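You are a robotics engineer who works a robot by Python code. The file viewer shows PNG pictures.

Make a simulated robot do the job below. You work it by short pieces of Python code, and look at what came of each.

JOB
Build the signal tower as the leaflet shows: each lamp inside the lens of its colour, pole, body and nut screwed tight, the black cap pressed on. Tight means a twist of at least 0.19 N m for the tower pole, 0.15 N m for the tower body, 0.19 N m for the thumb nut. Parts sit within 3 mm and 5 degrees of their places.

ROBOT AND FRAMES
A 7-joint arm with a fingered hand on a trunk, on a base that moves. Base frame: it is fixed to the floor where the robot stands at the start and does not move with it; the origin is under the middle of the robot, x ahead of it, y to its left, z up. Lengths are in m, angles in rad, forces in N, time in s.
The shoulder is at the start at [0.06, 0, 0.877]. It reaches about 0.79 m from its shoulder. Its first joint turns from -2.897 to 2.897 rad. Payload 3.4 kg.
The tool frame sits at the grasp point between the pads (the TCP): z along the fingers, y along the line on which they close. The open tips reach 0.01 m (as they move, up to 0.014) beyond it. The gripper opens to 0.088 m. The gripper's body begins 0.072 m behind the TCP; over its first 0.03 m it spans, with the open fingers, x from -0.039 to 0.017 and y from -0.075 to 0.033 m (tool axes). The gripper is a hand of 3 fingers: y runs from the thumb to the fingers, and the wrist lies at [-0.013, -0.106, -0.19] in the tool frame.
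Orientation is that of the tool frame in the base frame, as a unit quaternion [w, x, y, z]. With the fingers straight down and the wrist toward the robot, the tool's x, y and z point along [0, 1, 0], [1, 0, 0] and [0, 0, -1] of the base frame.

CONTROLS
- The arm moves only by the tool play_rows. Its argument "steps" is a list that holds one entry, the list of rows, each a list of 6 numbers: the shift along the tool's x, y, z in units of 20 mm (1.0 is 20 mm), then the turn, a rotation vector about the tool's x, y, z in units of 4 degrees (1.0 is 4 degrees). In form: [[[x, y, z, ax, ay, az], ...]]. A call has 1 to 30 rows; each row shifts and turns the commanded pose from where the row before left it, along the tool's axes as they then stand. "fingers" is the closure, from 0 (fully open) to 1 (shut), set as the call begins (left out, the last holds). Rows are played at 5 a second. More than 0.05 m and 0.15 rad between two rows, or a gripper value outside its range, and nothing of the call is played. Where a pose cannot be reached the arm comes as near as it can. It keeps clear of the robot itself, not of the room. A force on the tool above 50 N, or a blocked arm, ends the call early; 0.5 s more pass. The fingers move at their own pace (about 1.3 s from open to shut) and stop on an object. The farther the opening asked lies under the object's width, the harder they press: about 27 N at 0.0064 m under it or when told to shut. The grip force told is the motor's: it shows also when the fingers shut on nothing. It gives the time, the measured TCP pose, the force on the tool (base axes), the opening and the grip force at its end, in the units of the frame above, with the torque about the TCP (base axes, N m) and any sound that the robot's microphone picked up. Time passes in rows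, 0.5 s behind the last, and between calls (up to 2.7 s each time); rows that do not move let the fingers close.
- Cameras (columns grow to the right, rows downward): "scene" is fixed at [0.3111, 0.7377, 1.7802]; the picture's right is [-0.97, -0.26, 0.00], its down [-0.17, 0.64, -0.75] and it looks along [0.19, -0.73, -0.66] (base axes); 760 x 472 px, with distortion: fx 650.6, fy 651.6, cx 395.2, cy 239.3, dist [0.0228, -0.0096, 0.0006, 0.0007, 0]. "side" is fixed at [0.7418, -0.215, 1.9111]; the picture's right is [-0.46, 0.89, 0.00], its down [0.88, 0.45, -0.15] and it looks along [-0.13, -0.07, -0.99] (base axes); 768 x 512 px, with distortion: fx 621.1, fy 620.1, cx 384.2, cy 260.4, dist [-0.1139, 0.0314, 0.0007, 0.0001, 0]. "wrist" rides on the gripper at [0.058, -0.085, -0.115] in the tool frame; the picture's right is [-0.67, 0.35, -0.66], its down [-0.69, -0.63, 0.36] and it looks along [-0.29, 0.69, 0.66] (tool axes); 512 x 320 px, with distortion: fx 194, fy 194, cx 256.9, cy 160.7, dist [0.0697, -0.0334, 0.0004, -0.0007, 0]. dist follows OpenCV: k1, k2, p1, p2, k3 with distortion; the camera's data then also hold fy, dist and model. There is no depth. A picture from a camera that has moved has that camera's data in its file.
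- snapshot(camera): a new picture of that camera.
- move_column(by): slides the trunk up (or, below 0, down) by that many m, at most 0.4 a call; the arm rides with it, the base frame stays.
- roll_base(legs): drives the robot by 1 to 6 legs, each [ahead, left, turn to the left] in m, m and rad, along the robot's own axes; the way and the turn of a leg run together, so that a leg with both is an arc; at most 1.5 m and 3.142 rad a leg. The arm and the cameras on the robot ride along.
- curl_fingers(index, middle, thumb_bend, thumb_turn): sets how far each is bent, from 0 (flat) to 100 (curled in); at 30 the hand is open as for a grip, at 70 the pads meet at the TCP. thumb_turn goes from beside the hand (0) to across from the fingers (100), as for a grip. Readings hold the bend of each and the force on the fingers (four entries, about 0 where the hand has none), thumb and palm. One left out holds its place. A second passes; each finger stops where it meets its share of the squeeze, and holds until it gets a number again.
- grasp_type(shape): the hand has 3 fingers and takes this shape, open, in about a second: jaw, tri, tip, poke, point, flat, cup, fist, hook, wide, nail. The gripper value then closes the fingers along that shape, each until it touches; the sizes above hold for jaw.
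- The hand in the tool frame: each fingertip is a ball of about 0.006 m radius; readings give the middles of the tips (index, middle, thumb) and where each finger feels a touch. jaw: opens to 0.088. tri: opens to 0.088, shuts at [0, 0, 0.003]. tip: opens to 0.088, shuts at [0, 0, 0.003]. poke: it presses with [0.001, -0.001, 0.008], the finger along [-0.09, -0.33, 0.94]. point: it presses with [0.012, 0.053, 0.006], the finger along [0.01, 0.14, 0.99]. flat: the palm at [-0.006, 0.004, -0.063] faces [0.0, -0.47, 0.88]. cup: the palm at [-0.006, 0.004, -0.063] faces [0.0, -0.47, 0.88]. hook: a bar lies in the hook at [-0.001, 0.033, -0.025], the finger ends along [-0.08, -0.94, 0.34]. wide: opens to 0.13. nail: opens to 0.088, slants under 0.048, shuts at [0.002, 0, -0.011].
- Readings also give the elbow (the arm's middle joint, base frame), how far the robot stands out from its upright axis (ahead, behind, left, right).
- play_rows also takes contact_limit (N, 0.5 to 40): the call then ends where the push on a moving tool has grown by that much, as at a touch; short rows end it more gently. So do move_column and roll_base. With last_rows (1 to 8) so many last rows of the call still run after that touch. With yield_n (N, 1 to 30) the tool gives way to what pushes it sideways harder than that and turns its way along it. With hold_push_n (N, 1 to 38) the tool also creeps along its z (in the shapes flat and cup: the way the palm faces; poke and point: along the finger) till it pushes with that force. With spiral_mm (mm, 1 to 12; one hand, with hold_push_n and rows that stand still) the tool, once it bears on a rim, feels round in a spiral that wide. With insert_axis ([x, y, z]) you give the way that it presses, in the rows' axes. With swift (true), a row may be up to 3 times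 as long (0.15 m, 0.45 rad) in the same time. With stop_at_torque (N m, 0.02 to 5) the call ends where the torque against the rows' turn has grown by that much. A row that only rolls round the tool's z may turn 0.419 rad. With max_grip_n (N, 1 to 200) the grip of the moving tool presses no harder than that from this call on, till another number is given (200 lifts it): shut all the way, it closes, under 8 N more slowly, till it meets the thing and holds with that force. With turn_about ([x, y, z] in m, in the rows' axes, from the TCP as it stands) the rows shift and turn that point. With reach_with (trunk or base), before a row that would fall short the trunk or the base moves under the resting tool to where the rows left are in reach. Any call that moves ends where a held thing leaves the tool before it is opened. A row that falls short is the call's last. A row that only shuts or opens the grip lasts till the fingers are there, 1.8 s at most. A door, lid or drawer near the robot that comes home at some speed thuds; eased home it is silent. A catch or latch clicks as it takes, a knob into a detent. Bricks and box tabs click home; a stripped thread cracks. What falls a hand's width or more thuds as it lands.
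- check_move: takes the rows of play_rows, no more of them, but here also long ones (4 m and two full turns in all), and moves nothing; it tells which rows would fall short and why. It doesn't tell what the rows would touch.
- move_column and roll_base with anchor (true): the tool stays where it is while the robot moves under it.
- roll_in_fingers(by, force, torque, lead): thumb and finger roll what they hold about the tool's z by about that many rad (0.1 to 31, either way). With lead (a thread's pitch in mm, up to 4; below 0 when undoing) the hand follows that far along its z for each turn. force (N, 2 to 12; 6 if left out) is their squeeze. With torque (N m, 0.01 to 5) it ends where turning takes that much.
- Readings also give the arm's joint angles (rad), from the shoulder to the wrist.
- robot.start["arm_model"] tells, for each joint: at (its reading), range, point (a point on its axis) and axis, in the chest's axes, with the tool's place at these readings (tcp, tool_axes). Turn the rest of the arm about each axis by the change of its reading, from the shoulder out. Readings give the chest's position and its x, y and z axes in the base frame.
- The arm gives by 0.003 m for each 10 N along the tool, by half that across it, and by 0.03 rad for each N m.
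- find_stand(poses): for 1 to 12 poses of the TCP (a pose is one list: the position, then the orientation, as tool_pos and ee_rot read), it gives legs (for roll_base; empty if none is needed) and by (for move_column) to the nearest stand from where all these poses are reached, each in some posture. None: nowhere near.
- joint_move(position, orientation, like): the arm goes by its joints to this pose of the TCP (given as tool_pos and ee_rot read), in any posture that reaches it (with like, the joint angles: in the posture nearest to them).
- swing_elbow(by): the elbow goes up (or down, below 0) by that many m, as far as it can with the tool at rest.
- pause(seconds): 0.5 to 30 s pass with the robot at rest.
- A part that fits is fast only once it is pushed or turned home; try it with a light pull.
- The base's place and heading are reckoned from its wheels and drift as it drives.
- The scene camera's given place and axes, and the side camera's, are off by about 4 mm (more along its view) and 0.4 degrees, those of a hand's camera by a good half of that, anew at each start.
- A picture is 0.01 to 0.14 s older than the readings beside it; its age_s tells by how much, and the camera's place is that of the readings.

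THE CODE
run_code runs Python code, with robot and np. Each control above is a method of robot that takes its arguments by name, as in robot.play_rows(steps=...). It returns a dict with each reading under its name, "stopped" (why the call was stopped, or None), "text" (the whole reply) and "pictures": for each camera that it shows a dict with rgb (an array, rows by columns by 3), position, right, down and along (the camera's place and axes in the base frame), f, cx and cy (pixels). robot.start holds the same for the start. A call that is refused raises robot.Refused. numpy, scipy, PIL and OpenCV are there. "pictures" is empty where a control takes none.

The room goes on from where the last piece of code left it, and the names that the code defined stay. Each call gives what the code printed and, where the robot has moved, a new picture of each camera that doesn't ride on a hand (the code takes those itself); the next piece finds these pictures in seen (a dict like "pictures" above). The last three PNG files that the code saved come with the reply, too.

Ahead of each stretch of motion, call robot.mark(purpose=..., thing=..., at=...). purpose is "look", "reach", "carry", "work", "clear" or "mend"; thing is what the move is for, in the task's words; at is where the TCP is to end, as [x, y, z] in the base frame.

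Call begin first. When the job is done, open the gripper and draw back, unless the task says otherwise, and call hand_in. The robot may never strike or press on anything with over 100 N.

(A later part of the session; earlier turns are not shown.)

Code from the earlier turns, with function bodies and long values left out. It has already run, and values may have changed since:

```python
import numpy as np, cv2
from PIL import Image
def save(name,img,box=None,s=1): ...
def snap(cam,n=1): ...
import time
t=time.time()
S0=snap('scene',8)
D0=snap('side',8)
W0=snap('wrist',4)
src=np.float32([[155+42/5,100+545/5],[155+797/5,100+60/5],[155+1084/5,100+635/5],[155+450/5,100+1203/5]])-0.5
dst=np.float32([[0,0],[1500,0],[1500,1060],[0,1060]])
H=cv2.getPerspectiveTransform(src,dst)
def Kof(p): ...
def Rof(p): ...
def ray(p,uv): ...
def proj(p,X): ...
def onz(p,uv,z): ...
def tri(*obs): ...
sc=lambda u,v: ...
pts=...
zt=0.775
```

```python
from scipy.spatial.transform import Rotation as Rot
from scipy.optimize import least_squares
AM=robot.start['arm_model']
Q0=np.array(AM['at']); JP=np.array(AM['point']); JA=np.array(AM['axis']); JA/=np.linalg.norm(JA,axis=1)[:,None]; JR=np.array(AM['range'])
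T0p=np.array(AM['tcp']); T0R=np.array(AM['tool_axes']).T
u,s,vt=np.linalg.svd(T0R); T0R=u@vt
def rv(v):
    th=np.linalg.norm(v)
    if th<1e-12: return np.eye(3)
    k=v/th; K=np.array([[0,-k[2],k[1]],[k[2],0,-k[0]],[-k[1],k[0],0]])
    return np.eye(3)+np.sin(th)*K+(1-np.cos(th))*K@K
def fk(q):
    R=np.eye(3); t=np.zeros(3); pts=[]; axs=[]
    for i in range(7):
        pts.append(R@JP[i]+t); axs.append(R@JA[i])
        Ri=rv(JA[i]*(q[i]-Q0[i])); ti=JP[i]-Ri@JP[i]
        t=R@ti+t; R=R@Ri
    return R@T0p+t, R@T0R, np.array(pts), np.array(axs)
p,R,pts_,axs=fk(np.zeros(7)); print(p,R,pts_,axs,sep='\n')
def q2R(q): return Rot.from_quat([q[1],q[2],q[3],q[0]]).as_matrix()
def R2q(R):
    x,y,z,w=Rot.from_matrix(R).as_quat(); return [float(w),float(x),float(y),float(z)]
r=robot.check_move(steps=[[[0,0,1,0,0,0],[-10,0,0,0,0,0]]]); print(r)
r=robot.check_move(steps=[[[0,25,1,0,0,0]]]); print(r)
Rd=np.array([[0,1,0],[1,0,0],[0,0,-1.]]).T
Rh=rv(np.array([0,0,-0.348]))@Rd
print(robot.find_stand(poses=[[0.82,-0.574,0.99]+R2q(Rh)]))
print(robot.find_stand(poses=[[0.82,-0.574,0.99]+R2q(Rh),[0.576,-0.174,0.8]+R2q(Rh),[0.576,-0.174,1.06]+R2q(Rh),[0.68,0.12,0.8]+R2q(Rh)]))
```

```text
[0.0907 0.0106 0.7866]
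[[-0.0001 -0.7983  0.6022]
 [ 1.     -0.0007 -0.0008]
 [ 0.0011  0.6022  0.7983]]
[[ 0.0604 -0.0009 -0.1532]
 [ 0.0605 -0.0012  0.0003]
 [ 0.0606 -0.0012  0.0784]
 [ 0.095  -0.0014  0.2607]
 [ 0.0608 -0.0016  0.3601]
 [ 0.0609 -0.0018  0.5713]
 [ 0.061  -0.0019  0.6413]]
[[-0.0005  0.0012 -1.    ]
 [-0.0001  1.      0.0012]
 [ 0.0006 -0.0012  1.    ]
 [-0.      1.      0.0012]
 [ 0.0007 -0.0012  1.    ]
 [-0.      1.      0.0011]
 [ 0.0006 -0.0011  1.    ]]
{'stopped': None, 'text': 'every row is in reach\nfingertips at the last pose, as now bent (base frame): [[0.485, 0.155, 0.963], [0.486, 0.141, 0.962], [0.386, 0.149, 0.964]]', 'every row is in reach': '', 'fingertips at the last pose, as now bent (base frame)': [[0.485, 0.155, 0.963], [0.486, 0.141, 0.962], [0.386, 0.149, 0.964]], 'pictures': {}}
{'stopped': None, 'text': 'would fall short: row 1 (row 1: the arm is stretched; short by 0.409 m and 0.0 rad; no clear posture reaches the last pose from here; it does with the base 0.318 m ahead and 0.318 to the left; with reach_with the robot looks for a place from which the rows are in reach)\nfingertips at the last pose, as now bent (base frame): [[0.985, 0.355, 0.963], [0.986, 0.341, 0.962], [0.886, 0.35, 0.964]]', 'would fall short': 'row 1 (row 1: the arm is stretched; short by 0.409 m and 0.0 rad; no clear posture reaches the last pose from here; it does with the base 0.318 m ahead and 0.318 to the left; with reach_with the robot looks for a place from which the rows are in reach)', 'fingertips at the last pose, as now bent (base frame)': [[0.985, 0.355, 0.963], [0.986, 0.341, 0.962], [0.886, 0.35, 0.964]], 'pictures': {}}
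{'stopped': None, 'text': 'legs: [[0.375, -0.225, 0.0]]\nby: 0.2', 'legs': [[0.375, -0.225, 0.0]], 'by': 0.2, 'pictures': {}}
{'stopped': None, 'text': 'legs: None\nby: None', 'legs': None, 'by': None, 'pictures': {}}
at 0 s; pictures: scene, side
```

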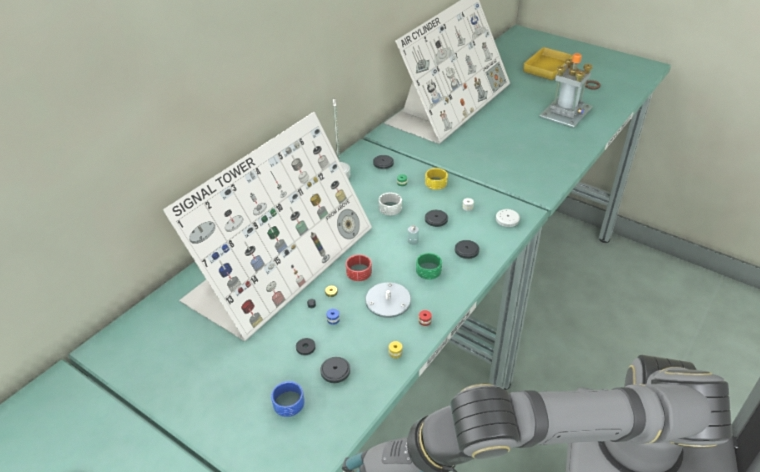

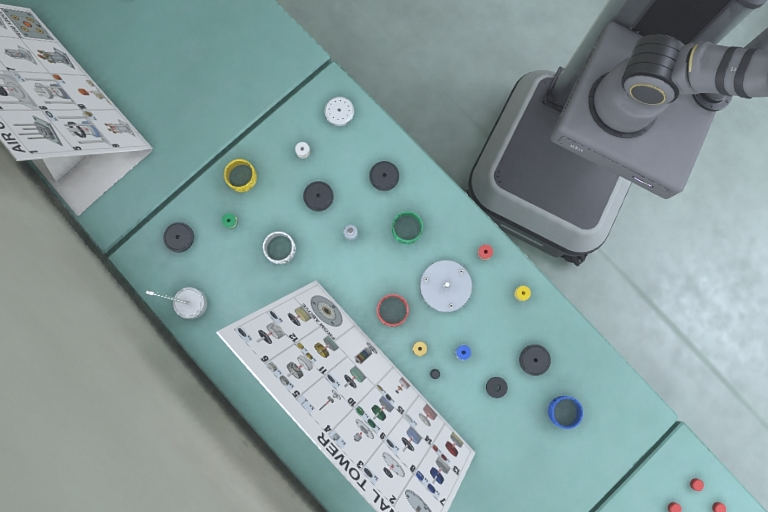

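```python
HD=-0.348
nT=np.array([np.cos(HD),np.sin(HD),0]); aT=np.array([-np.sin(HD),np.cos(HD),0]); CT=np.array([0.284,-0.565,0])
def toT(p): p=np.array(p,float); return np.array([(p-CT)@nT,(p-CT)@aT,p[2]])
def frT(t): return CT+t[0]*nT+t[1]*aT+np.array([0,0,t[2]])
d5a=lambda u,v:(135+u/5-0.5,85+v/5-0.5); d5b=lambda u,v:(365+u/5-0.5,195+v/5-0.5)
obs0={'disc1':(sc(513,300),d5a(213,759)),'lampG':(sc(589,370),d5a(468,677)),'lampW':(sc(853,466),d5a(836,319)),'cover':(sc(1012,523),d5a(1021,124)),
'disc2':(sc(725,524),d5a(915,552)),'disc3':(sc(847,649),d5a(1247,451)),'lampR':(sc(681,920),d5b(604,284)),'lampY':(sc(562,1046),d5b(793,489)),'nut':(sc(305,820),d5b(275,768)),
'lampB':(sc(311,914),d5b(493,787)),'washer':(sc(202,1040),d5b(659,962)),'disc4':(sc(321,1131),d5b(853,825)),'stud':(sc(533,825),d5b(411,449)),'rod':(sc(317,60),d5a(62,1037)),
'cap':(sc(226,868),d5b(350,894)),'pole':(sc(634,567),d5a(1076,724)),'lensW':(sc(541,458),d5a(716,806)),'lensY':(sc(726,360),d5a(519,443)),'lensG':(sc(696,706),d5b(215,156)),
'lensR':(sc(415,712),d5b(138,575)),'lensB':(sc(130,1232),d5b(1010,1088))}
X0={k:tri((S0,a),(D0,b))[0] for k,(a,b) in obs0.items()}
for k,v in X0.items(): print(k,v,toT(v))
print('aircyl leaflet',toT(onz(D0,(151,149),0.778)),toT(onz(D0,(17,160),1.04)))
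def Rtool(yaw,tilt=0.):
    # yaw: heading of tool y in base frame; tilt: roll about tool y so that tool +x rises
    R=rv(np.array([0,0,yaw]))@Rd
    return R@rv(np.array([0,tilt,0]))
print(Rtool(0,0.5))
def logR(R): return Rot.from_matrix(R).as_rotvec()
def ik(p,R,q,iters=60,qref=None,w=0.0):
    q=np.array(q,float)
    for i in range(iters):
        pp,RR,P_,A_=fk(q)
        e=np.r_[p-pp,0.2*logR(R@RR.T)]
        J=np.vstack([np.cross(A_,pp-P_).T,0.2*A_.T])
        Ji=J.T@np.linalg.inv(J@J.T+1e-5*np.eye(6))
        dq=Ji@e
        if qref is not None: dq+=w*(np.eye(7)-Ji@J)@(qref-q)
        m=np.abs(dq).max()
        if m>0.4: dq*=0.4/m
        q=np.clip(q+dq,JR[:,0],JR[:,1])
        if m<1e-5: break
    pp,RR,_,_=fk(q)
    return q,np.linalg.norm(np.r_[p-pp,0.2*logR(R@RR.T)])
# wrist offset in tool frame
p,R,P_,A_=fk(Q0); WOFF=R.T@(P_[5]-p); print(WOFF, R.T@A_[6], R.T@(P_[6]-p))
for q4 in [0.035,0.2,0.24,0.3,0.5,0.7,0.9]:
    q=np.zeros(7); q[3]=q4; _,_,P_,_=fk(q); print(q4,np.linalg.norm(P_[5]-P_[1]))
```

```text
disc1 [ 0.7233 -0.6581  0.7881] [0.4447 0.0623 0.7881]
lampG [ 0.6523 -0.5856  0.7937] [0.3533 0.1062 0.7937]
lampW [ 0.4693 -0.5292  0.7938] [0.162  0.0968 0.7938]
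cover [ 0.3675 -0.5048  0.7889] [0.0579 0.0851 0.7889]
disc2 [ 0.5347 -0.4606  0.7887] [0.2001 0.1836 0.7887]
disc3 [ 0.4436 -0.3683  0.7885] [0.083  0.2393 0.7885]
lampR [ 0.4886 -0.1368  0.7953] [0.0463 0.4723 0.7953]
lampY [ 0.5255 -0.0425  0.7962] [0.0489 0.5735 0.7962]
nut [ 0.7    -0.1645  0.7857] [0.2545 0.5183 0.7857]
lampB [ 0.671  -0.0927  0.7964] [0.2027 0.576  0.7964]
washer [ 0.6995 -0.0104  0.7854] [0.2014 0.6631 0.7854]
disc4 [0.624  0.0303 0.7897] [0.1166 0.6756 0.7897]
stud [ 0.5765 -0.1733  0.8049] [0.1414 0.468  0.8049]
rod [ 0.8197 -0.5739  1.0002] [0.5066 0.1743 1.0002]
cap [ 0.728  -0.1204  0.7867] [0.2658 0.5694 0.7867]
pole [ 0.57   -0.3723  0.8195] [0.2032 0.2787 0.8195]
lensW [ 0.6541 -0.4771  0.8034] [0.3179 0.2088 0.8034]
lensY [ 0.5669 -0.6106  0.7996] [0.2815 0.0536 0.7996]
lensG [ 0.5135 -0.2841  0.8041] [0.1199 0.3424 0.8041]
lensR [ 0.6616 -0.2398  0.8049] [0.244  0.4345 0.8049]
lensB [0.6836 0.1167 0.8064] [0.1432 0.7771 0.8064]
aircyl leaflet [ 0.3797 -0.1041  0.778 ] [ 0.5272 -0.1012  1.04  ]
[[ 0.      1.      0.    ]
 [ 0.8776  0.      0.4794]
 [ 0.4794  0.     -0.8776]]
[-0.0127 -0.1059 -0.1898] [0.     0.6018 0.7987] [-0.0127 -0.0638 -0.1339]
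0.035 0.5720954150272606
0.2 0.5750022668057456
0.24 0.5751225426510672
0.3 0.5748748779977008
0.5 0.5703458507555239
0.7 0.5601624742740714
0.9 0.544428978307054
at 0 s; pictures: none, as the robot has not moved
```

```python
ZT=0.777
def segpts(a,b,n): return a[None]+(b-a)[None]*np.linspace(0,1,n)[:,None]
HAND=[]
def addc(a,b,r,n):
    for p_ in segpts(np.array(a,float),np.array(b,float),n): HAND.append(np.r_[p_,r])
addc([-0.002,0.045,-0.02],[-0.002,0.035,-0.07],0.02,4); addc([0,-0.045,-0.02],[0,-0.035,-0.07],0.014,4)
addc([-0.01,0.005,-0.088],[-0.012,-0.045,-0.115],0.03,4); addc([-0.0127,-0.0638,-0.1339],[-0.0127,-0.1059,-0.1898],0.048,3); addc([0.058,-0.085,-0.118],[0.03,-0.08,-0.13],0.022,2)
HAND=np.array(HAND)
def spheres(q,Rc,pc):
    p,R,P_,A_=fk(q)
    S=[np.c_[HAND[:,:3]@R.T+p,HAND[:,3]]]
    S.append(np.c_[segpts(P_[1],P_[3],7),np.full(7,0.06)])
    S.append(np.c_[segpts(P_[3],P_[4],3),np.full(3,0.055)])
    S.append(np.c_[segpts(P_[4],P_[5],7),np.full(7,0.05)])
    S=np.vstack(S); S[:,:3]=S[:,:3]@Rc.T+pc
    return S
def dcyl(S,c,r,z0,z1):
    dr=np.maximum(np.hypot(S[:,0]-c[0],S[:,1]-c[1])-r,0); dz=np.maximum(np.maximum(S[:,2]-z1,z0-S[:,2]),0)
    return np.hypot(dr,dz)-S[:,3]
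def dleaf(S):
    t=np.c_[(S[:,:3]-CT)@nT,(S[:,:3]-CT)@aT,S[:,2]]
    a=np.array([0.309,0.778]); b=np.array([0.459,1.045]); v=b-a
    s=np.clip(((t[:,[0,2]]-a)@v)/(v@v),0,1); d=np.linalg.norm(t[:,[0,2]]-(a+s[:,None]*v),axis=1)
    da=np.maximum(np.maximum(0.298-t[:,1],t[:,1]-0.725),0)
    return np.hypot(d,da)-S[:,3]
def stand(dep,al,z):
    Rc=rv(np.array([0,0,HD])); sh=frT([dep,al,z]); return Rc,sh-Rc@np.array([0.0604,-0.0011,0.0003])
def swivel(q):
    _,_,P_,_=fk(q); w=P_[5]-P_[1]; w/=np.linalg.norm(w); e=P_[3]-P_[1]; e-=w*(e@w)
    up=np.array([0,0,1.])-w*w[2]; up/=np.linalg.norm(up); lf=np.cross(up,w)
    return np.arctan2(e@lf,e@up)
def ik_sw(p,R,sw):
    # seed with elbow swivel sw (0 = up, + = to the left), chest frame
    W=p+R@WOFF; w=W-JP[1]; L=np.linalg.norm(w)
    if L>0.573 or L<0.19: return None
    def res(q):
        pp,RR,_,_=fk(q); return np.r_[pp-p,0.2*logR(RR@R.T),0.1*(swivel(q)-sw)]
    az=np.arctan2(w[1],w[0]); best=None
    for q5,q6 in ((0,0.7),):
        q=np.array([-az,0.6,0,1.4,q5,q6,0.0])
        s=least_squares(res,q,bounds=(JR[:,0],JR[:,1]),max_nfev=40)
        if s.cost<1e-7: return s.x
    return None
Rc,pc=stand(-0.17,0.31,0.98)
TW=X0['stud']
t=time.time()
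for name,tilt,htop in [('lampB',32,0.89),('lensB',32,0.89),('disc4',32,0.89),('lampY',32,0.96),('lampR',32,1.0),('lensR',32,1.0),('lensG',32,0.93),('nut',0,1.04),('cap',0,1.04),('rod',32,0.83),('disc1',32,0.9)]:
    out=[]
    for yaw in range(-120,121,30):
        P_=X0[name].copy(); P_[2]=0.79; R=Rtool(HD+np.radians(yaw),np.radians(tilt))
        q=ik_sw(Rc.T@(P_-pc),Rc.T@R,0.)
        if q is None: out.append('   --   '); continue
        S=spheres(q,Rc,pc); d=min(dcyl(S,TW,0.03,ZT,htop).min(),dcyl(S,TW,0.004,ZT,1.05 if htop>0.85 else 0.83).min(),dleaf(S).min())
        out.append('%4d/%3d'%(d*1000,np.degrees(q[5])))
    print(name.ljust(6),*out)
print(time.time()-t)
```

```text
lampB     --       --       --       0/-30  -41/-20  -29/ 32   10/ 53   -3/ 77  -32/106
lensB     --       --     136/-74  117/-44  110/-18   76/ 13   36/ 39   25/ 71    --   
disc4   134/113    --       --     104/-40   76/-22   24/ 23  -13/ 41  -14/ 64    4/ 90
lampY    95/ 88    --       --       --       --       --     -24/ 44  -50/ 60  -23/ 76
lampR    51/ 75    --       --       --       --       --     -11/ 51  -24/ 64  -48/ 76
lensR     --       --     -48/-37  -22/-24   -1/ 27   10/ 45   21/ 66   -8/ 89  -42/113
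lensG     --       --       --       --       --      66/ 51   43/ 65   31/ 78   26/ 87
nut     -41/104   -4/ 85    3/ 64  -13/ 42  -50/ 19  -50/  4  -22/ 28    9/ 50    9/ 73
cap       --       1/ 96   15/ 72    0/ 48  -17/ 24  -50/  5  -40/ 26  -16/ 50  -18/ 74
rod       --     -31/ 49   46/ 17   76/ 28    --       --       --       --       --   
disc1     --      93/ 32  146/  7  183/ 35    --       --       --       --       --   
5.094480276107788
at 0 s; pictures: none, as the robot has not moved
```

```python
pz,Rz0,Pz,Az=fk(np.zeros(7))
SH=Pz[1].copy(); EE=np.array([0.0345,0,0.2604]); WW=np.array([0.0,0,0.571])
Ry=lambda a:np.array([[np.cos(a),0,np.sin(a)],[0,1,0],[-np.sin(a),0,np.cos(a)]])
Rz=lambda a:np.array([[np.cos(a),-np.sin(a),0],[np.sin(a),np.cos(a),0],[0,0,1]])
_q4=np.linspace(0.25,2.5656,400); _L=np.array([np.linalg.norm(EE+Ry(a)@(WW-EE)) for a in _q4])
wrap=lambda a:(a+np.pi)%(2*np.pi)-np.pi
def zyz(R):
    b=np.arccos(np.clip(R[2,2],-1,1)); a=np.arctan2(R[1,2],R[0,2]); c=np.arctan2(R[2,1],-R[2,0])
    return [(a,b,c),(wrap(a+np.pi),-b,wrap(c+np.pi))]
def ik_all(p,R,sw):
    W=p+R@WOFF-SH; L=np.linalg.norm(W)
    if L>_L[0] or L<_L[-1]: return []
    q4=np.interp(-L,-_L,_q4); W4=EE+Ry(q4)@(WW-EE)
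    w0=W4/np.linalg.norm(W4); e0=EE-w0*(EE@w0); e0/=np.linalg.norm(e0)
    w=W/L; up=np.array([0,0,1.])-w*w[2]; up/=np.linalg.norm(up); lf=np.cross(up,w); e=up*np.cos(sw)+lf*np.sin(sw)
    R3=np.c_[w,e,np.cross(w,e)]@np.c_[w0,e0,np.cross(w0,e0)].T
    out=[]
    for a,b,c in zyz(R3):
        for d,e_,f in zyz((R3@Ry(q4)).T@R@Rz0.T):
            q=np.array([-a,b,c,q4,d,e_,f])
            if np.all(q>=JR[:,0]) and np.all(q<=JR[:,1]): out.append(q)
    return out
p,R,_,_=fk(Q0); print(np.degrees(swivel(Q0)),ik_all(p,R,swivel(Q0)))
def table(Rc,pc,lst,sws=(0,)):
  print('      ',*['%11d'%y for y in range(-120,121,30)])
  for name,tilt,htop in lst:
    out=[]
    for yaw in range(-120,121,30):
        P_=X0[name].copy(); P_[2]=0.79; R=Rtool(HD+np.radians(yaw),np.radians(tilt)); best=None
        for sw in sws:
            qs=[q for q in ik_all(Rc.T@(P_-pc),Rc.T@R,np.radians(sw)) if q[1]>0]
            if not qs: continue
            q=qs[0]; S=spheres(q,Rc,pc); d=min(dcyl(S,TW,0.03,ZT,htop).min(),dcyl(S,TW,0.004,ZT,1.05 if htop>0.85 else 0.83).min(),dleaf(S).min())
            if best is None or d>best[0]+0.002: best=(d,sw,q)
        out.append('     --    ' if best is None else '%3d/%3d/%3d'%(best[0]*1000,best[1],abs(np.degrees(best[2][5]))))
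    print(name.ljust(6),*out)
lst=[('lampB',32,0.89),('lensB',32,0.89),('disc4',32,0.89),('lampY',32,0.96),('lampR',32,1.0),('lensR',32,1.0),('lensG',32,0.93),('nut',0,1.04),('cap',0,1.04),('rod',32,0.83),('disc1',32,0.9)]
table(Rc,pc,lst); table(Rc,pc,lst,(0,30,-30,60,-60))
```

```text
52.190140457921856 [array([-1.637 ,  0.717 , -1.4229,  1.0959,  0.4376,  1.258 ,  0.4992]), array([-1.637 ,  0.717 , -1.4229,  1.0959, -2.704 , -1.258 , -2.6424]), array([ 1.5046, -0.717 ,  1.7187,  1.0959,  0.4376,  1.258 ,  0.4992]), array([ 1.5046, -0.717 ,  1.7187,  1.0959, -2.704 , -1.258 , -2.6424])]
              -120         -90         -60         -30           0          30          60          90         120
lampB   30/  0/ 96  26/  0/ 72  17/  0/ 50   0/  0/ 30 -41/  0/ 20 -29/  0/ 32  10/  0/ 53  -3/  0/ 77 -32/  0/106
lensB       --          --     136/  0/ 74 117/  0/ 44 110/  0/ 18  76/  0/ 13  36/  0/ 39  25/  0/ 71      --    
disc4  134/  0/113 116/  0/ 86 112/  0/ 62 104/  0/ 40  76/  0/ 22  24/  0/ 23 -13/  0/ 41 -14/  0/ 64   4/  0/ 90
lampY   95/  0/ 88  71/  0/ 73  50/  0/ 57  43/  0/ 42      --          --     -23/  0/ 44 -50/  0/ 60 -23/  0/ 76
lampR   51/  0/ 75  64/  0/ 63      --          --          --          --     -11/  0/ 51 -24/  0/ 64 -48/  0/ 76
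lensR   -7/  0/ 78 -41/  0/ 57 -48/  0/ 37 -22/  0/ 24  -2/  0/ 27  11/  0/ 45  21/  0/ 66  -9/  0/ 89 -42/  0/113
lensG  -14/  0/ 64      --          --          --          --      65/  0/ 51  42/  0/ 65  30/  0/ 78  25/  0/ 87
nut    -41/  0/104  -4/  0/ 85   3/  0/ 64 -13/  0/ 42 -50/  0/ 19 -50/  0/  4 -22/  0/ 28   8/  0/ 51   9/  0/ 73
cap         --       1/  0/ 96  15/  0/ 71   0/  0/ 48 -17/  0/ 24 -50/  0/  5 -41/  0/ 26 -16/  0/ 50 -18/  0/ 74
rod         --     -31/  0/ 49  45/  0/ 17  75/  0/ 28      --          --          --          --          --    
disc1       --      92/  0/ 32 146/  0/  7 183/  0/ 34      --          --          --          --          --    
              -120         -90         -60         -30           0          30          60          90         120
lampB   30/  0/ 96  26/  0/ 72  17/  0/ 50   0/  0/ 30 -41/  0/ 20 -29/  0/ 32  10/  0/ 53  27/-30/ 69  -6/-60/104
lensB       --          --     136/  0/ 74 117/  0/ 44 110/  0/ 18  93/ 30/ 32  93/ 60/ 73  79/ 60/ 89      --    
disc4  134/  0/113 116/  0/ 86 112/  0/ 62 104/  0/ 40  76/  0/ 22  24/  0/ 23   8/ 60/ 84  49/ 60/ 99  69/ 60/111
lampY   95/  0/ 88  71/  0/ 73  50/  0/ 57  43/  0/ 42      --          --     -23/  0/ 44 -50/  0/ 60  -1/ 60/112
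lampR   51/  0/ 75  64/  0/ 63      --          --          --          --     -11/  0/ 51 -24/  0/ 64 -48/  0/ 76
lensR   -7/  0/ 78 -41/  0/ 57 -48/  0/ 37 -22/  0/ 24  -2/  0/ 27  11/  0/ 45  21/  0/ 66  -9/  0/ 89 -42/  0/113
lensG  -14/  0/ 64      --          --          --          --      65/  0/ 51  42/  0/ 65  30/  0/ 78  25/  0/ 87
nut      8/ 60/107  38/ 60/ 84  25/ 30/ 56   8/ 30/ 30 -41/ 30/ 11 -50/  0/  4 -22/  0/ 28  12/-30/ 41  30/-30/ 67
cap         --      28/ 30/ 94  15/  0/ 71   0/  0/ 48  -5/ 30/ 15 -34/ 60/ 45  -8/-60/ 32  16/-60/ 45  20/-60/ 71
rod         --     -31/  0/ 49  45/  0/ 17  75/  0/ 28      --          --          --          --          --    
disc1       --      92/  0/ 32 146/  0/  7 183/  0/ 34      --          --          --          --          --
at 0 s; pictures: none, as the robot has not moved
```

```python
import pickle
LOG=[]; PICS={}
class St: pass
st=St(); st.r=robot.start
def upd(r,show=True):
    st.r=r; LOG.append({k:v for k,v in r.items() if k!='pictures'})
    if show:
        keys=['time_s','tool_pos','ee_rot','contact_force','moment','grip_width','grip_force','finger forces','fingertips','joint angles','elbow']
        print('stopped:',r['stopped']); print('; '.join('%s %s'%(k,r.get(k)) for k in keys))
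        for k,v in r.items():
            if k not in keys+['stopped','text','pictures','shape','bend','trunk travel left (down, up)','robot x, y, heading','stands out','chest position','chest axes','arm_model']: print('  *',k,':',v)
    return r
def pose(): return np.array(st.r['tool_pos'],float), q2R(st.r['ee_rot'])
def keep(name,cams=('wrist',),n=3):
    PICS[name]={'r':{k:v for k,v in st.r.items() if k!='pictures'}}
    for c in cams: PICS[name][c]=snap(c,n)
    return PICS[name]
PICS['start']={'r':{k:v for k,v in robot.start.items() if k!='pictures'},'wrist':W0,'scene':S0,'side':D0}
robot.mark(purpose='reach',thing='black washer',at=[0.70,-0.01,0.79])
r=upd(robot.move_column(by=0.16)); print(r['text'])
keep('col',('wrist','scene','side'))
tgt=frT([-0.25,0.22,0]); x,y,h=r['robot x, y, heading']; th=HD-h
d=Rz(-h)[:2,:2]@(tgt[:2]-[x,y]); V=np.array([[np.sin(th)/th,-(1-np.cos(th))/th],[(1-np.cos(th))/th,np.sin(th)/th]]); v=np.linalg.solve(V,d); print(tgt,v,th)
r=upd(robot.roll_base(legs=[[float(v[0]),float(v[1]),float(th)]])); print(r['text'])
k=keep('standA',('wrist','scene','side'))
save('c.png',k['wrist']['rgb'],None,2.5)
```

```text
stopped: None
time_s 2.3; tool_pos [0.4352, 0.3496, 1.1441]; ee_rot [0.001, 0.707, 0.707, 0.0]; contact_force [0.5, -0.4, 1.0]; moment [0.01, 0.0, -0.01]; grip_width 0.0877; grip_force 0.1; finger forces [0.0, 0.1, 0.0, 0.0, 0.0, 0.0]; fingertips [[0.0044, 0.0483, 0.0015], [-0.009, 0.05, 0.0028], [-0.0002, -0.0497, 0.0011]]; joint angles [1.51, -0.719, 1.721, 1.089, 0.436, 1.262, 0.501]; elbow [0.0823, 0.1764, 1.2285]
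time_s: 2.3
tool_pos: [0.4352, 0.3496, 1.1441]
ee_rot: [0.001, 0.707, 0.707, 0.0]
contact_force: [0.5, -0.4, 1.0]
moment: [0.01, 0.0, -0.01]
grip_width: 0.0877
grip_force: 0.1
shape: jaw
bend: [30.0, 30.0, 30.0, 97.0]
finger forces: [0.0, 0.1, 0.0, 0.0, 0.0, 0.0]
fingertips: [[0.0044, 0.0483, 0.0015], [-0.009, 0.05, 0.0028], [-0.0002, -0.0497, 0.0011]]
joint angles: [1.51, -0.719, 1.721, 1.089, 0.436, 1.262, 0.501]
elbow: [0.0823, 0.1764, 1.2285]
trunk travel left (down, up): [-0.51, 0.08]
robot x, y, heading: [-0.0003, 0.0008, 0.004]
stands out: [0.499, 0.245, 0.428, 0.237]
chest position: [-0.0011, 0.0016, 1.0352]
chest axes: [[1.0, 0.0, 0.0006], [0.0, 1.0, -0.0011], [-0.0006, 0.0011, 1.0]]
[ 0.124  -0.2729  0.    ] [ 0.1702 -0.2497] -0.352
stopped: None
time_s 4.5; tool_pos [0.6554, -0.1041, 1.144]; ee_rot [0.002, 0.821, 0.571, 0.0]; contact_force [-0.4, 0.3, -0.5]; moment [-0.03, 0.01, 0.03]; grip_width 0.0877; grip_force 0.1; finger forces [0.0, 0.1, 0.1, 0.0, 0.0, 0.1]; fingertips [[0.0044, 0.0483, 0.0015], [-0.009, 0.05, 0.0028], [-0.0002, -0.0497, 0.0011]]; joint angles [1.513, -0.719, 1.723, 1.082, 0.436, 1.267, 0.501]; elbow [0.2662, -0.1445, 1.2281]
time_s: 4.5
tool_pos: [0.6554, -0.1041, 1.144]
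ee_rot: [0.002, 0.821, 0.571, 0.0]
contact_force: [-0.4, 0.3, -0.5]
moment: [-0.03, 0.01, 0.03]
grip_width: 0.0877
grip_force: 0.1
shape: jaw
bend: [30.0, 30.0, 30.0, 97.0]
finger forces: [0.0, 0.1, 0.1, 0.0, 0.0, 0.1]
fingertips: [[0.0044, 0.0483, 0.0015], [-0.009, 0.05, 0.0028], [-0.0002, -0.0497, 0.0011]]
joint angles: [1.513, -0.719, 1.723, 1.082, 0.436, 1.267, 0.501]
elbow: [0.2662, -0.1445, 1.2281]
trunk travel left (down, up): [-0.508, 0.082]
robot x, y, heading: [0.1255, -0.2857, -0.358]
stands out: [0.499, 0.278, 0.429, 0.277]
chest position: [0.1237, -0.2783, 1.0345]
chest axes: [[0.9365, -0.3508, 0.0007], [0.3508, 0.9365, -0.0017], [-0.0001, 0.0018, 1.0]]
at 4 s; pictures: scene, side, c.png
```

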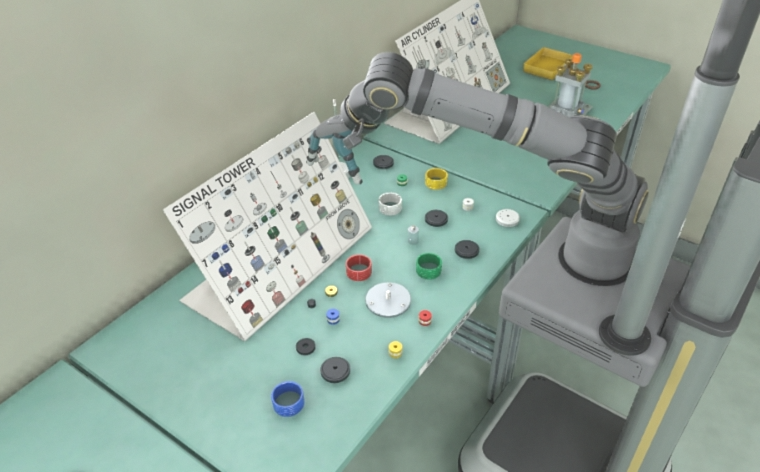

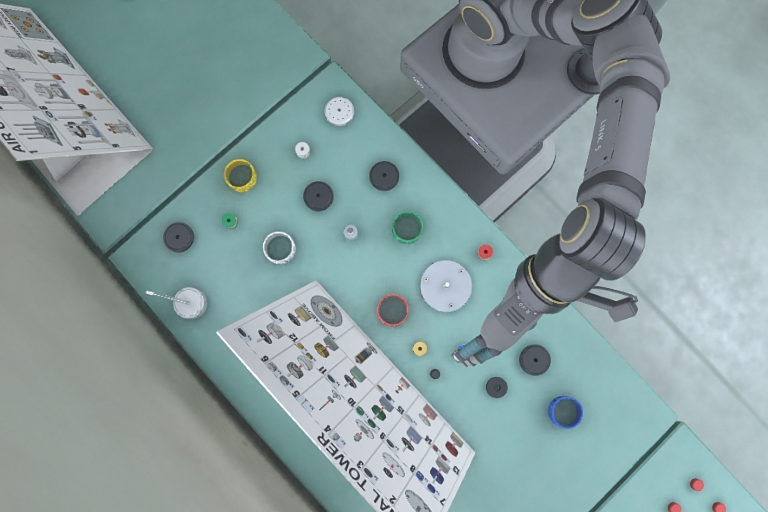

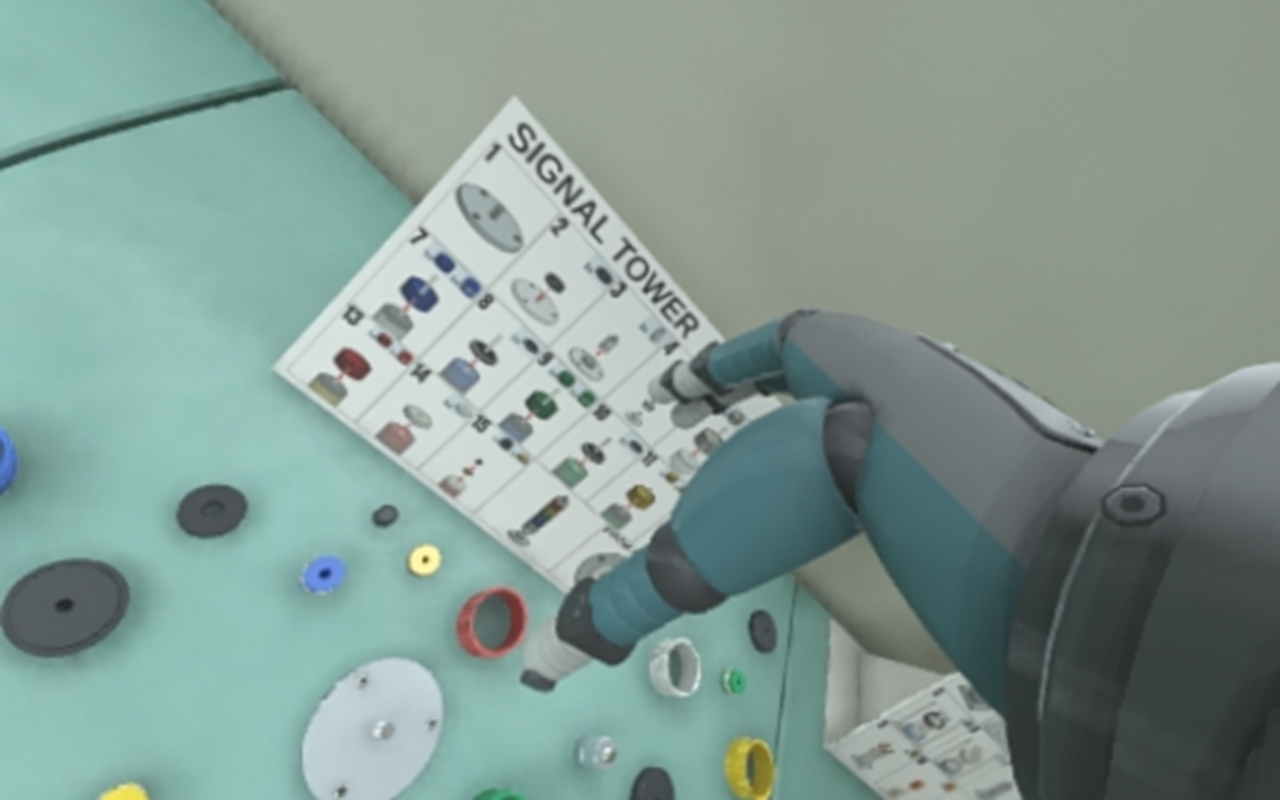

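```python
from PIL import ImageDraw
def view(name,p,box,s,pts=(),curves=(),gamma=None):
    im=Image.fromarray(p['rgb'] if gamma is None else (255*(p['rgb']/255.)**gamma).astype(np.uint8)).crop(box)
    im=im.resize((int(im.width*s),int(im.height*s)),Image.BICUBIC); d=ImageDraw.Draw(im)
    f=lambda uv:((uv[0]+0.5-box[0])*s,(uv[1]+0.5-box[1])*s)
    for X in pts:
        x,y=f(proj(p,X)[0]); d.line([x-6,y,x+6,y],fill=(255,0,0)); d.line([x,y-6,x,y+6],fill=(255,0,0))
    for C in curves:
        for uv in proj(p,C):
            x,y=f(uv); d.ellipse([x-1,y-1,x+1,y+1],fill=(255,0,255))
    if name: im.save(name)
    return im
k=PICS['standA']; p,R=pose()
tp=[p+R@np.array(t_) for t_ in st.r['fingertips']]+[p,k['wrist']['position'],p+R@WOFF,p+R@np.array([-0.0127,-0.0638,-0.1339])]
view('a.png',k['side'],(440,180,670,380),6,tp)
view('b.png',k['scene'],(290,40,450,200),7,tp)
view('c.png',k['wrist'],(180,100,380,300),6,tp[:4])
print({a:b for a,b in k['wrist'].items() if a!='rgb'}); print(R.T@(k['wrist']['position']-p), (Rof(k['wrist'])@R))
for n in ['start','col']:
    kk=PICS[n]; p_=np.array(kk['r']['tool_pos']); R_=q2R(kk['r']['ee_rot']); print(R_.T@(kk['wrist']['position']-p_), (Rof(kk['wrist'])@R_))
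```

```text
{'position': array([ 0.5967, -0.0196,  1.258 ]), 'right': array([ 0.0924, -0.7486,  0.6564]), 'down': array([-0.8294, -0.4227, -0.3653]), 'along': array([ 0.551 , -0.5107, -0.6599]), 'f': 194.0, 'cx': 256.9, 'cy': 160.7, 'fy': 194.0, 'dist': array([ 0.0697, -0.0334,  0.0004, -0.0007,  0.    ]), 'model': 'radial', 'age_s': 0.023}
[ 0.0585 -0.0841 -0.1144] [[-0.6712  0.3493 -0.6538]
 [-0.6841 -0.6317  0.3648]
 [-0.2856  0.6921  0.6629]]
[ 0.0556 -0.086  -0.1156] [[-0.6719  0.3462 -0.6548]
 [-0.6831 -0.6314  0.367 ]
 [-0.2864  0.6938  0.6607]]
[ 0.059  -0.0852 -0.1152] [[-0.6695  0.3505 -0.655 ]
 [-0.6865 -0.6288  0.3652]
 [-0.2839  0.6941  0.6616]]
at 4 s; pictures: a.png, b.png, c.png
```

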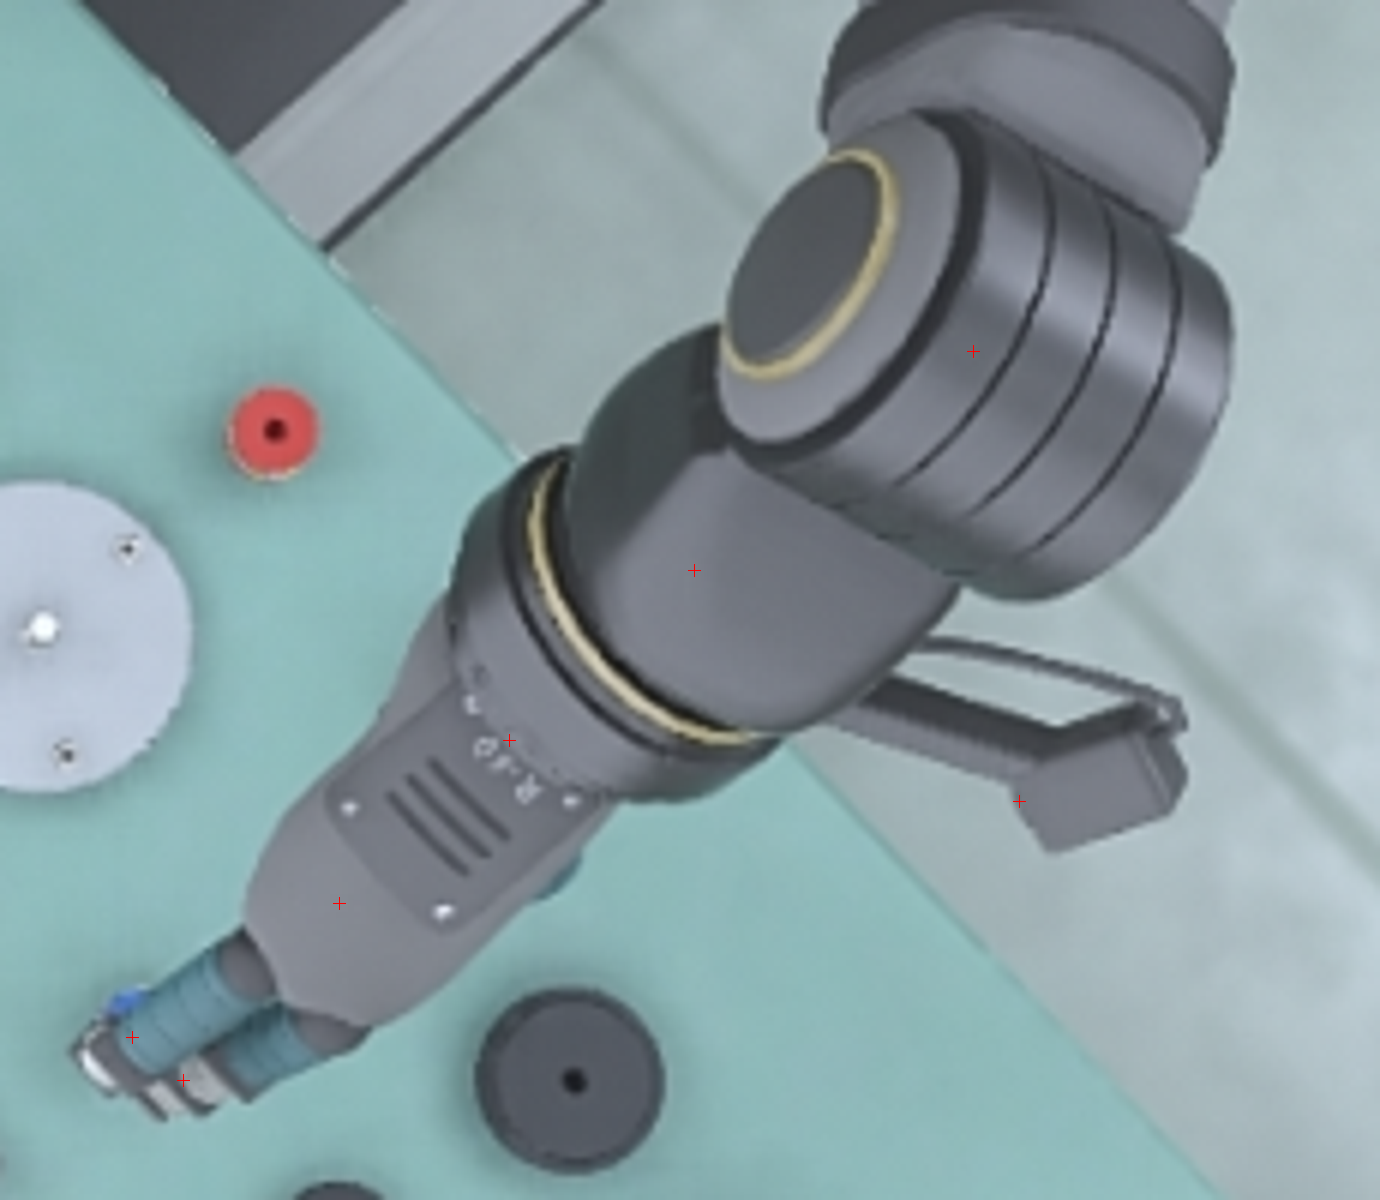

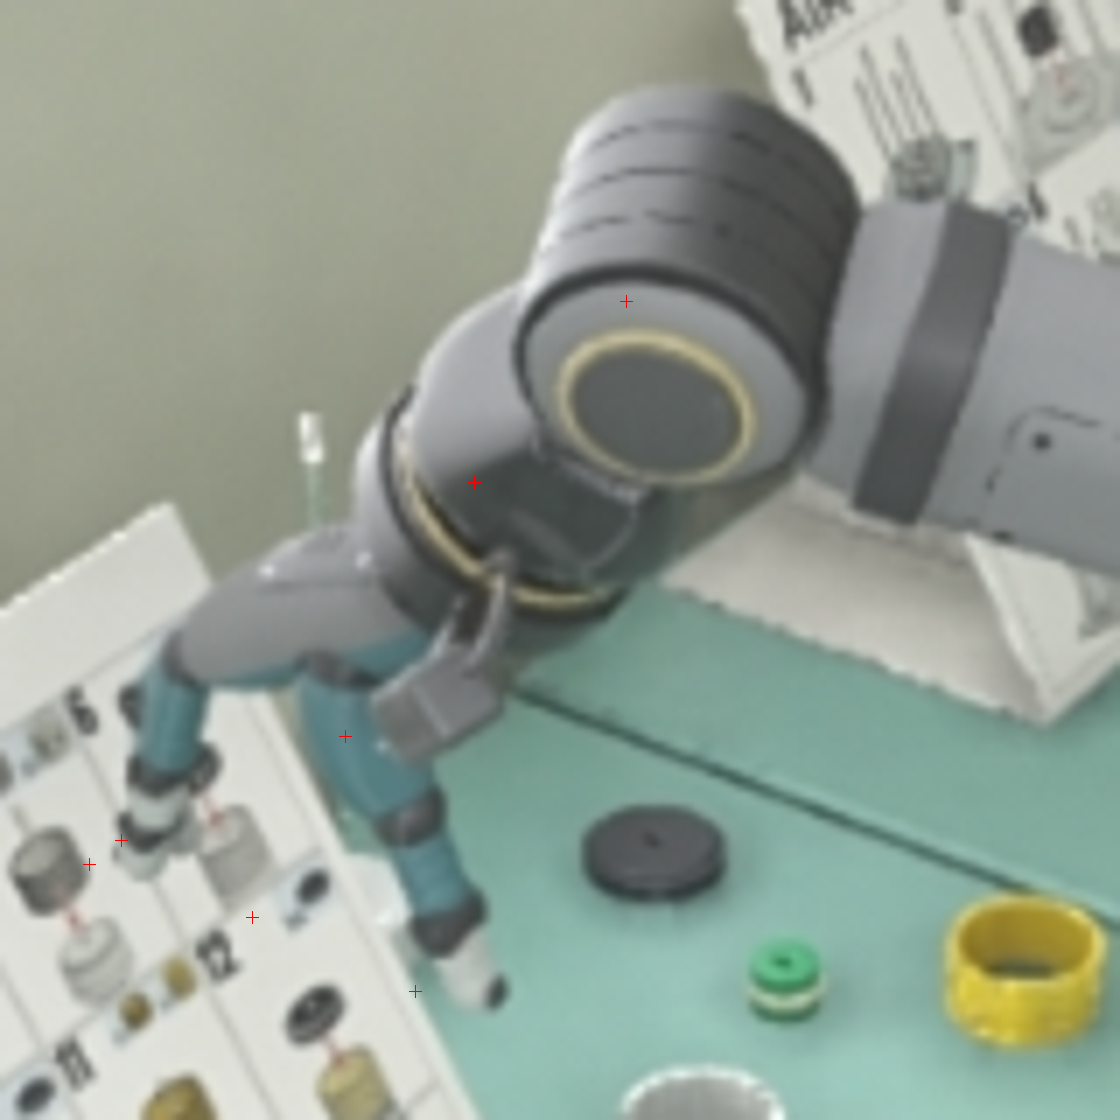

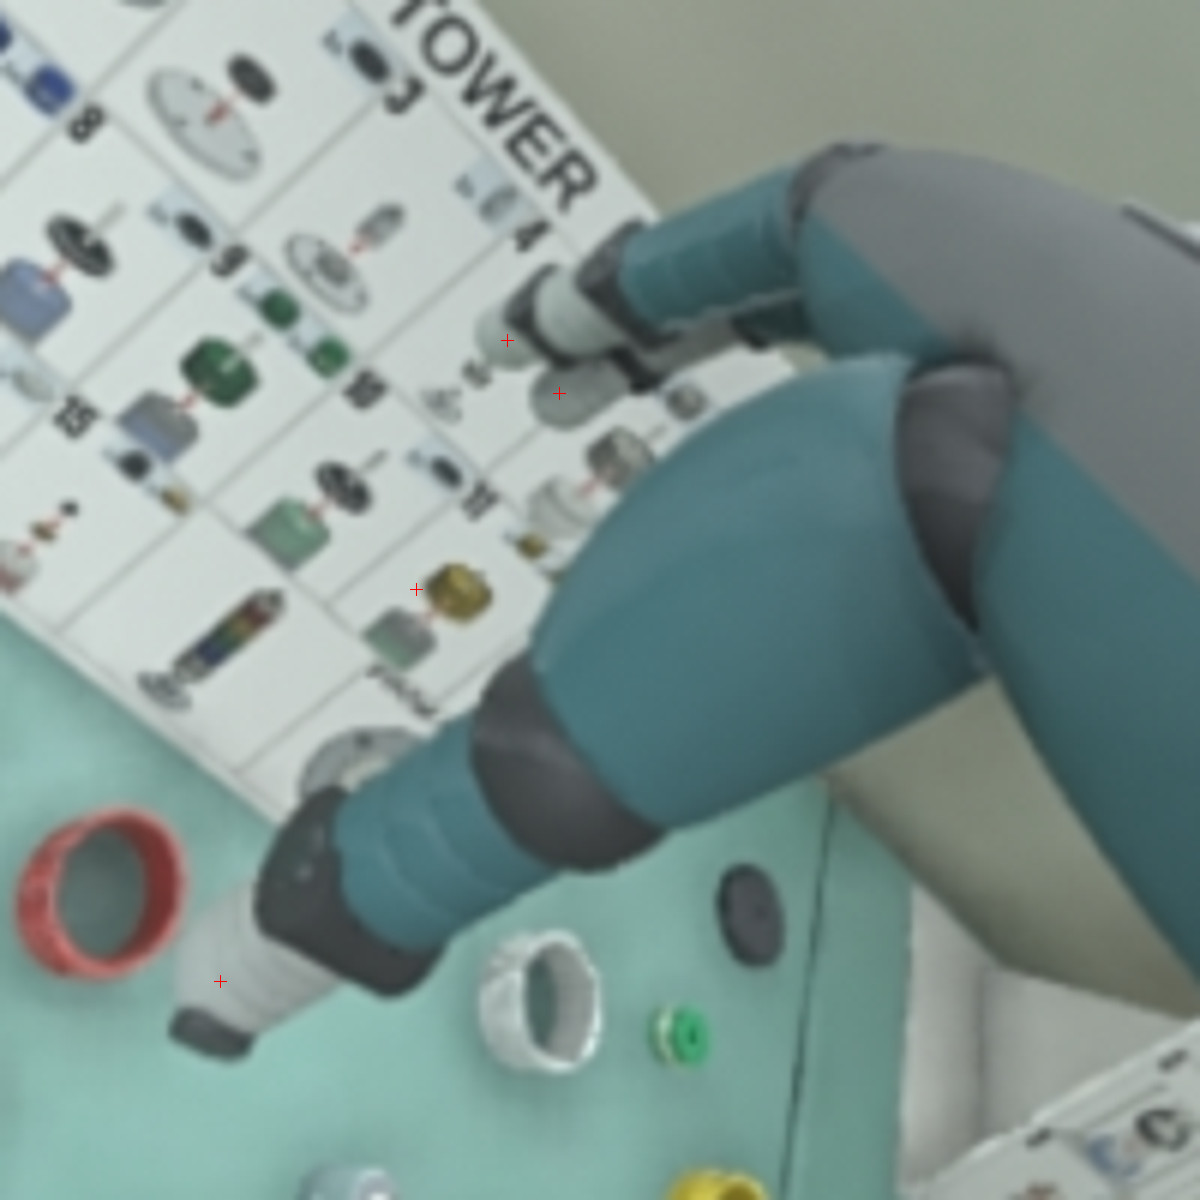

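```python
w25=lambda u,v:(u/2.5-0.5,v/2.5-0.5)
wA={'washer':w25(213,508),'disc4':w25(65,605),'lampB':w25(325,573),'nut':w25(425,560),'cap':w25(386,514),'stud':w25(384,730),'lampG':(180+690/6-.5,100+1036/6-.5),'disc1':(180+760/6-.5,100+911/6-.5),'pole':w25(610,753)}
for n,uv in wA.items():
    Xw=onz(PICS['standA']['wrist'],uv,X0[n][2]); print(n,Xw,Xw-X0[n],onz(D0,obs0[n][1],X0[n][2])-X0[n], tri((PICS['standA']['wrist'],uv),(D0,obs0[n][1]))[0][2])
def chest(r=None):
    r=r or st.r; A=np.array(r['chest axes']).T; u,s,vt=np.linalg.svd(A); return u@vt,np.array(r['chest position'])
Rc,pc=chest(); qn=np.array(st.r['joint angles'])
print(Rc@fk(qn)[0]+pc, st.r['tool_pos'])
for yaw in (20,35,50):
  for sw in (0,20,40):
    R=Rtool(HD+np.radians(yaw)); P_=X0['washer']+[0,0,0.06]
    for q in ik_all(Rc.T@(P_-pc),Rc.T@R,np.radians(sw)):
        if abs(q[4])<1.7: print(yaw,sw,q)
```

```text
washer [ 0.7054 -0.0042  0.7854] [0.0059 0.0062 0.    ] [0.0067 0.003  0.    ] 0.7777166188117577
disc4 [0.6295 0.0354 0.7897] [0.0055 0.0051 0.    ] [0.0069 0.003  0.    ] 0.7785035134021646
lampB [ 0.6771 -0.0875  0.7964] [0.0061 0.0052 0.    ] [ 0.007  0.003 -0.   ] 0.7899706482879378
nut [ 0.706  -0.1587  0.7857] [0.006  0.0058 0.    ] [ 0.0071  0.0031 -0.    ] 0.7790420858288394
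cap [ 0.7346 -0.1135  0.7867] [0.0065 0.0068 0.    ] [0.0069 0.0031 0.    ] 0.7796622246897839
stud [ 0.5829 -0.1657  0.8049] [0.0064 0.0076 0.    ] [ 0.0074  0.003  -0.    ] 0.79269058232344
lampG [ 0.6605 -0.5781  0.7937] [0.0082 0.0076 0.    ] [ 0.0076  0.0035 -0.    ] 0.7896710850865262
disc1 [ 0.7334 -0.6513  0.7881] [0.0101 0.0068 0.    ] [0.0072 0.0034 0.    ] 0.7861292611304125
pole [ 0.5795 -0.3654  0.8195] [0.0094 0.0069 0.    ] [0.0067 0.0028 0.    ] 0.8145596573801243
[ 0.6548 -0.1048  1.1443] [0.6554, -0.1041, 1.144]
20 0 [-0.9492  0.8611  0.      1.2945 -0.7081  0.5372  1.1255]
20 20 [-1.2344  0.9117 -0.4474  1.2945 -0.0886  0.4613  0.7533]
20 40 [-1.4528  1.0478 -0.836   1.2945  0.5618  0.5073  0.3493]
20 40 [ 1.6888 -1.0478  2.3056  1.2945  0.5618  0.5073  0.3493]
35 0 [-0.8955  0.8285  0.      1.3529 -0.4645  0.3671  0.6592]
35 20 [-1.199   0.8824 -0.4588  1.3529  0.3581  0.3561  0.0881]
35 40 [-1.4274  1.0261 -0.8504  1.3529  0.9967  0.4836 -0.2957]
35 40 [ 1.7142 -1.0261  2.2912  1.3529  0.9967  0.4836 -0.2957]
50 0 [-0.8386  0.829  -0.      1.3521  0.0942  0.3152 -0.1242]
50 20 [-1.1418  0.8829 -0.4586  1.3521  0.8557  0.4094 -0.63  ]
50 40 [-1.37    1.0265 -0.8501  1.3521  1.3146  0.5869 -0.8252]
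50 40 [ 1.7715 -1.0265  2.2915  1.3521  1.3146  0.5869 -0.8252]
at 4 s; pictures: none, as the robot has not moved
```

```python
XS={n:onz(D0,obs0[n][1],X0[n][2]-0.005)+np.array([0,0.002,0]) for n in X0}
for n,v in XS.items(): print(n,v)
R=Rtool(HD+np.radians(30)); P_=XS['washer']+[0,0,0.065]
qg=[q for q in ik_all(Rc.T@(P_-pc),Rc.T@R,np.radians(15)) if abs(q[4])<1.7 and q[1]>0][0]; print(qg)
for s in np.linspace(0,1,11):
    q=qn+(qg-qn)*s; pp,RR,PP,_=fk(q); S=spheres(q,Rc,pc)
    print('%.1f'%s,toT(Rc@pp+pc),toT(Rc@PP[3]+pc),'leaf %.3f'%dleaf(S).min(),'low %.3f'%(S[:,2]-S[:,3]).min())
```

```text
disc1 [ 0.7304 -0.6546  0.7831]
lampG [ 0.6595 -0.5818  0.7887]
lampW [ 0.4752 -0.5254  0.7888]
cover [ 0.3728 -0.5011  0.7839]
disc2 [ 0.5407 -0.4567  0.7837]
disc3 [ 0.4492 -0.3642  0.7835]
lampR [ 0.4949 -0.1316  0.7903]
lampY [ 0.5314 -0.037   0.7912]
nut [ 0.7069 -0.1593  0.7807]
lampB [ 0.6777 -0.0871  0.7914]
washer [ 0.7061 -0.0044  0.7804]
disc4 [0.6304 0.0364 0.7847]
stud [ 0.5832 -0.1681  0.7999]
rod [ 0.8276 -0.5704  0.9952]
cap [ 0.7349 -0.1149  0.7817]
pole [ 0.5759 -0.3682  0.8145]
lensW [ 0.6605 -0.4733  0.7984]
lensY [ 0.5731 -0.6071  0.7946]
lensG [ 0.5194 -0.2796  0.7991]
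lensR [ 0.6686 -0.2348  0.7999]
lensB [0.6902 0.1234 0.8014]
[-1.1321  0.8977 -0.3374  1.2797 -0.022   0.3986  0.4813]
0.0 [0.1916 0.559  1.1443] [-0.1625  0.39    1.2273] leaf 0.232 low 0.975
0.1 [0.1614 0.5616 1.2463] [-0.1973  0.3533  1.2567] leaf 0.324 low 0.975
0.2 [0.1477 0.5389 1.3214] [-0.2105  0.3086  1.2785] leaf 0.391 low 0.975
0.3 [0.1605 0.5079 1.3594] [-0.2014  0.2663  1.2917] leaf 0.412 low 0.975
0.4 [0.1968 0.4883 1.3556] [-0.1737  0.2361  1.2961] leaf 0.385 low 0.975
0.5 [0.2421 0.4931 1.3111] [-0.1351  0.2248  1.2918] leaf 0.319 low 0.975
0.6 [0.2779 0.5232 1.2332] [-0.0951  0.2353  1.2795] leaf 0.230 low 0.975
0.7 [0.2906 0.5686 1.1335] [-0.0636  0.2657  1.2601] leaf 0.143 low 0.975
0.8 [0.2771 0.6144 1.0263] [-0.0482  0.3105  1.2348] leaf 0.098 low 0.975
0.9 [0.2446 0.6493 0.9263] [-0.0537  0.3616  1.2049] leaf 0.079 low 0.925
1.0 [0.2053 0.6713 0.8457] [-0.0806  0.4099  1.1717] leaf 0.078 low 0.846
at 4 s; pictures: none, as the robot has not moved
```

```python
robot.mark(purpose='reach',thing='black washer',at=[0.706,-0.004,0.78])
upd(robot.grasp_type(shape='tip'))
r=upd(robot.joint_move(position=[float(v) for v in P_],orientation=R2q(R),like=[float(v) for v in qg]))
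k=keep('preWasher',('wrist','scene','side'))
print(P_,R2q(R),r['chest position'],r['bend'])
save('c.png',k['wrist']['rgb'],None,2.5)
```

```text
stopped: None
time_s 5.4; tool_pos [0.6553, -0.1046, 1.1442]; ee_rot [0.002, 0.821, 0.571, 0.0]; contact_force [-0.1, 0.4, -1.0]; moment [-0.03, 0.01, -0.01]; grip_width 0.086; grip_force 0.0; finger forces [0.1, 0.1, 0.0, 0.0, 0.0, 0.0]; fingertips [[0.0012, 0.0478, 0.002], [-0.0073, -0.0035, -0.0372], [-0.0002, -0.0497, 0.0011]]; joint angles [1.513, -0.719, 1.723, 1.082, 0.436, 1.267, 0.501]; elbow [0.2663, -0.1452, 1.2275]
stopped: None
time_s 10.2; tool_pos [0.7061, -0.0047, 0.8449]; ee_rot [0.001, 0.644, 0.765, 0.0]; contact_force [-0.1, 1.0, 0.6]; moment [0.0, 0.01, -0.02]; grip_width 0.086; grip_force 0.0; finger forces [0.0, 0.0, 0.0, 0.0, 0.0, 0.1]; fingertips [[-0.0005, 0.0484, 0.0026], [-0.0076, -0.0033, -0.0394], [-0.0002, -0.0497, 0.0011]]; joint angles [-1.126, 0.892, -0.321, 1.285, -0.061, 0.4, 0.513]; elbow [0.3502, -0.1546, 1.1715]
[ 0.7061 -0.0044  0.8454] [0.0, 0.6423792740394226, 0.7663868920359901, 0.0] [0.124, -0.2786, 1.0346] [31.0, 93.0, 30.0, 97.0]
at 10 s; pictures: scene, side, c.png
```

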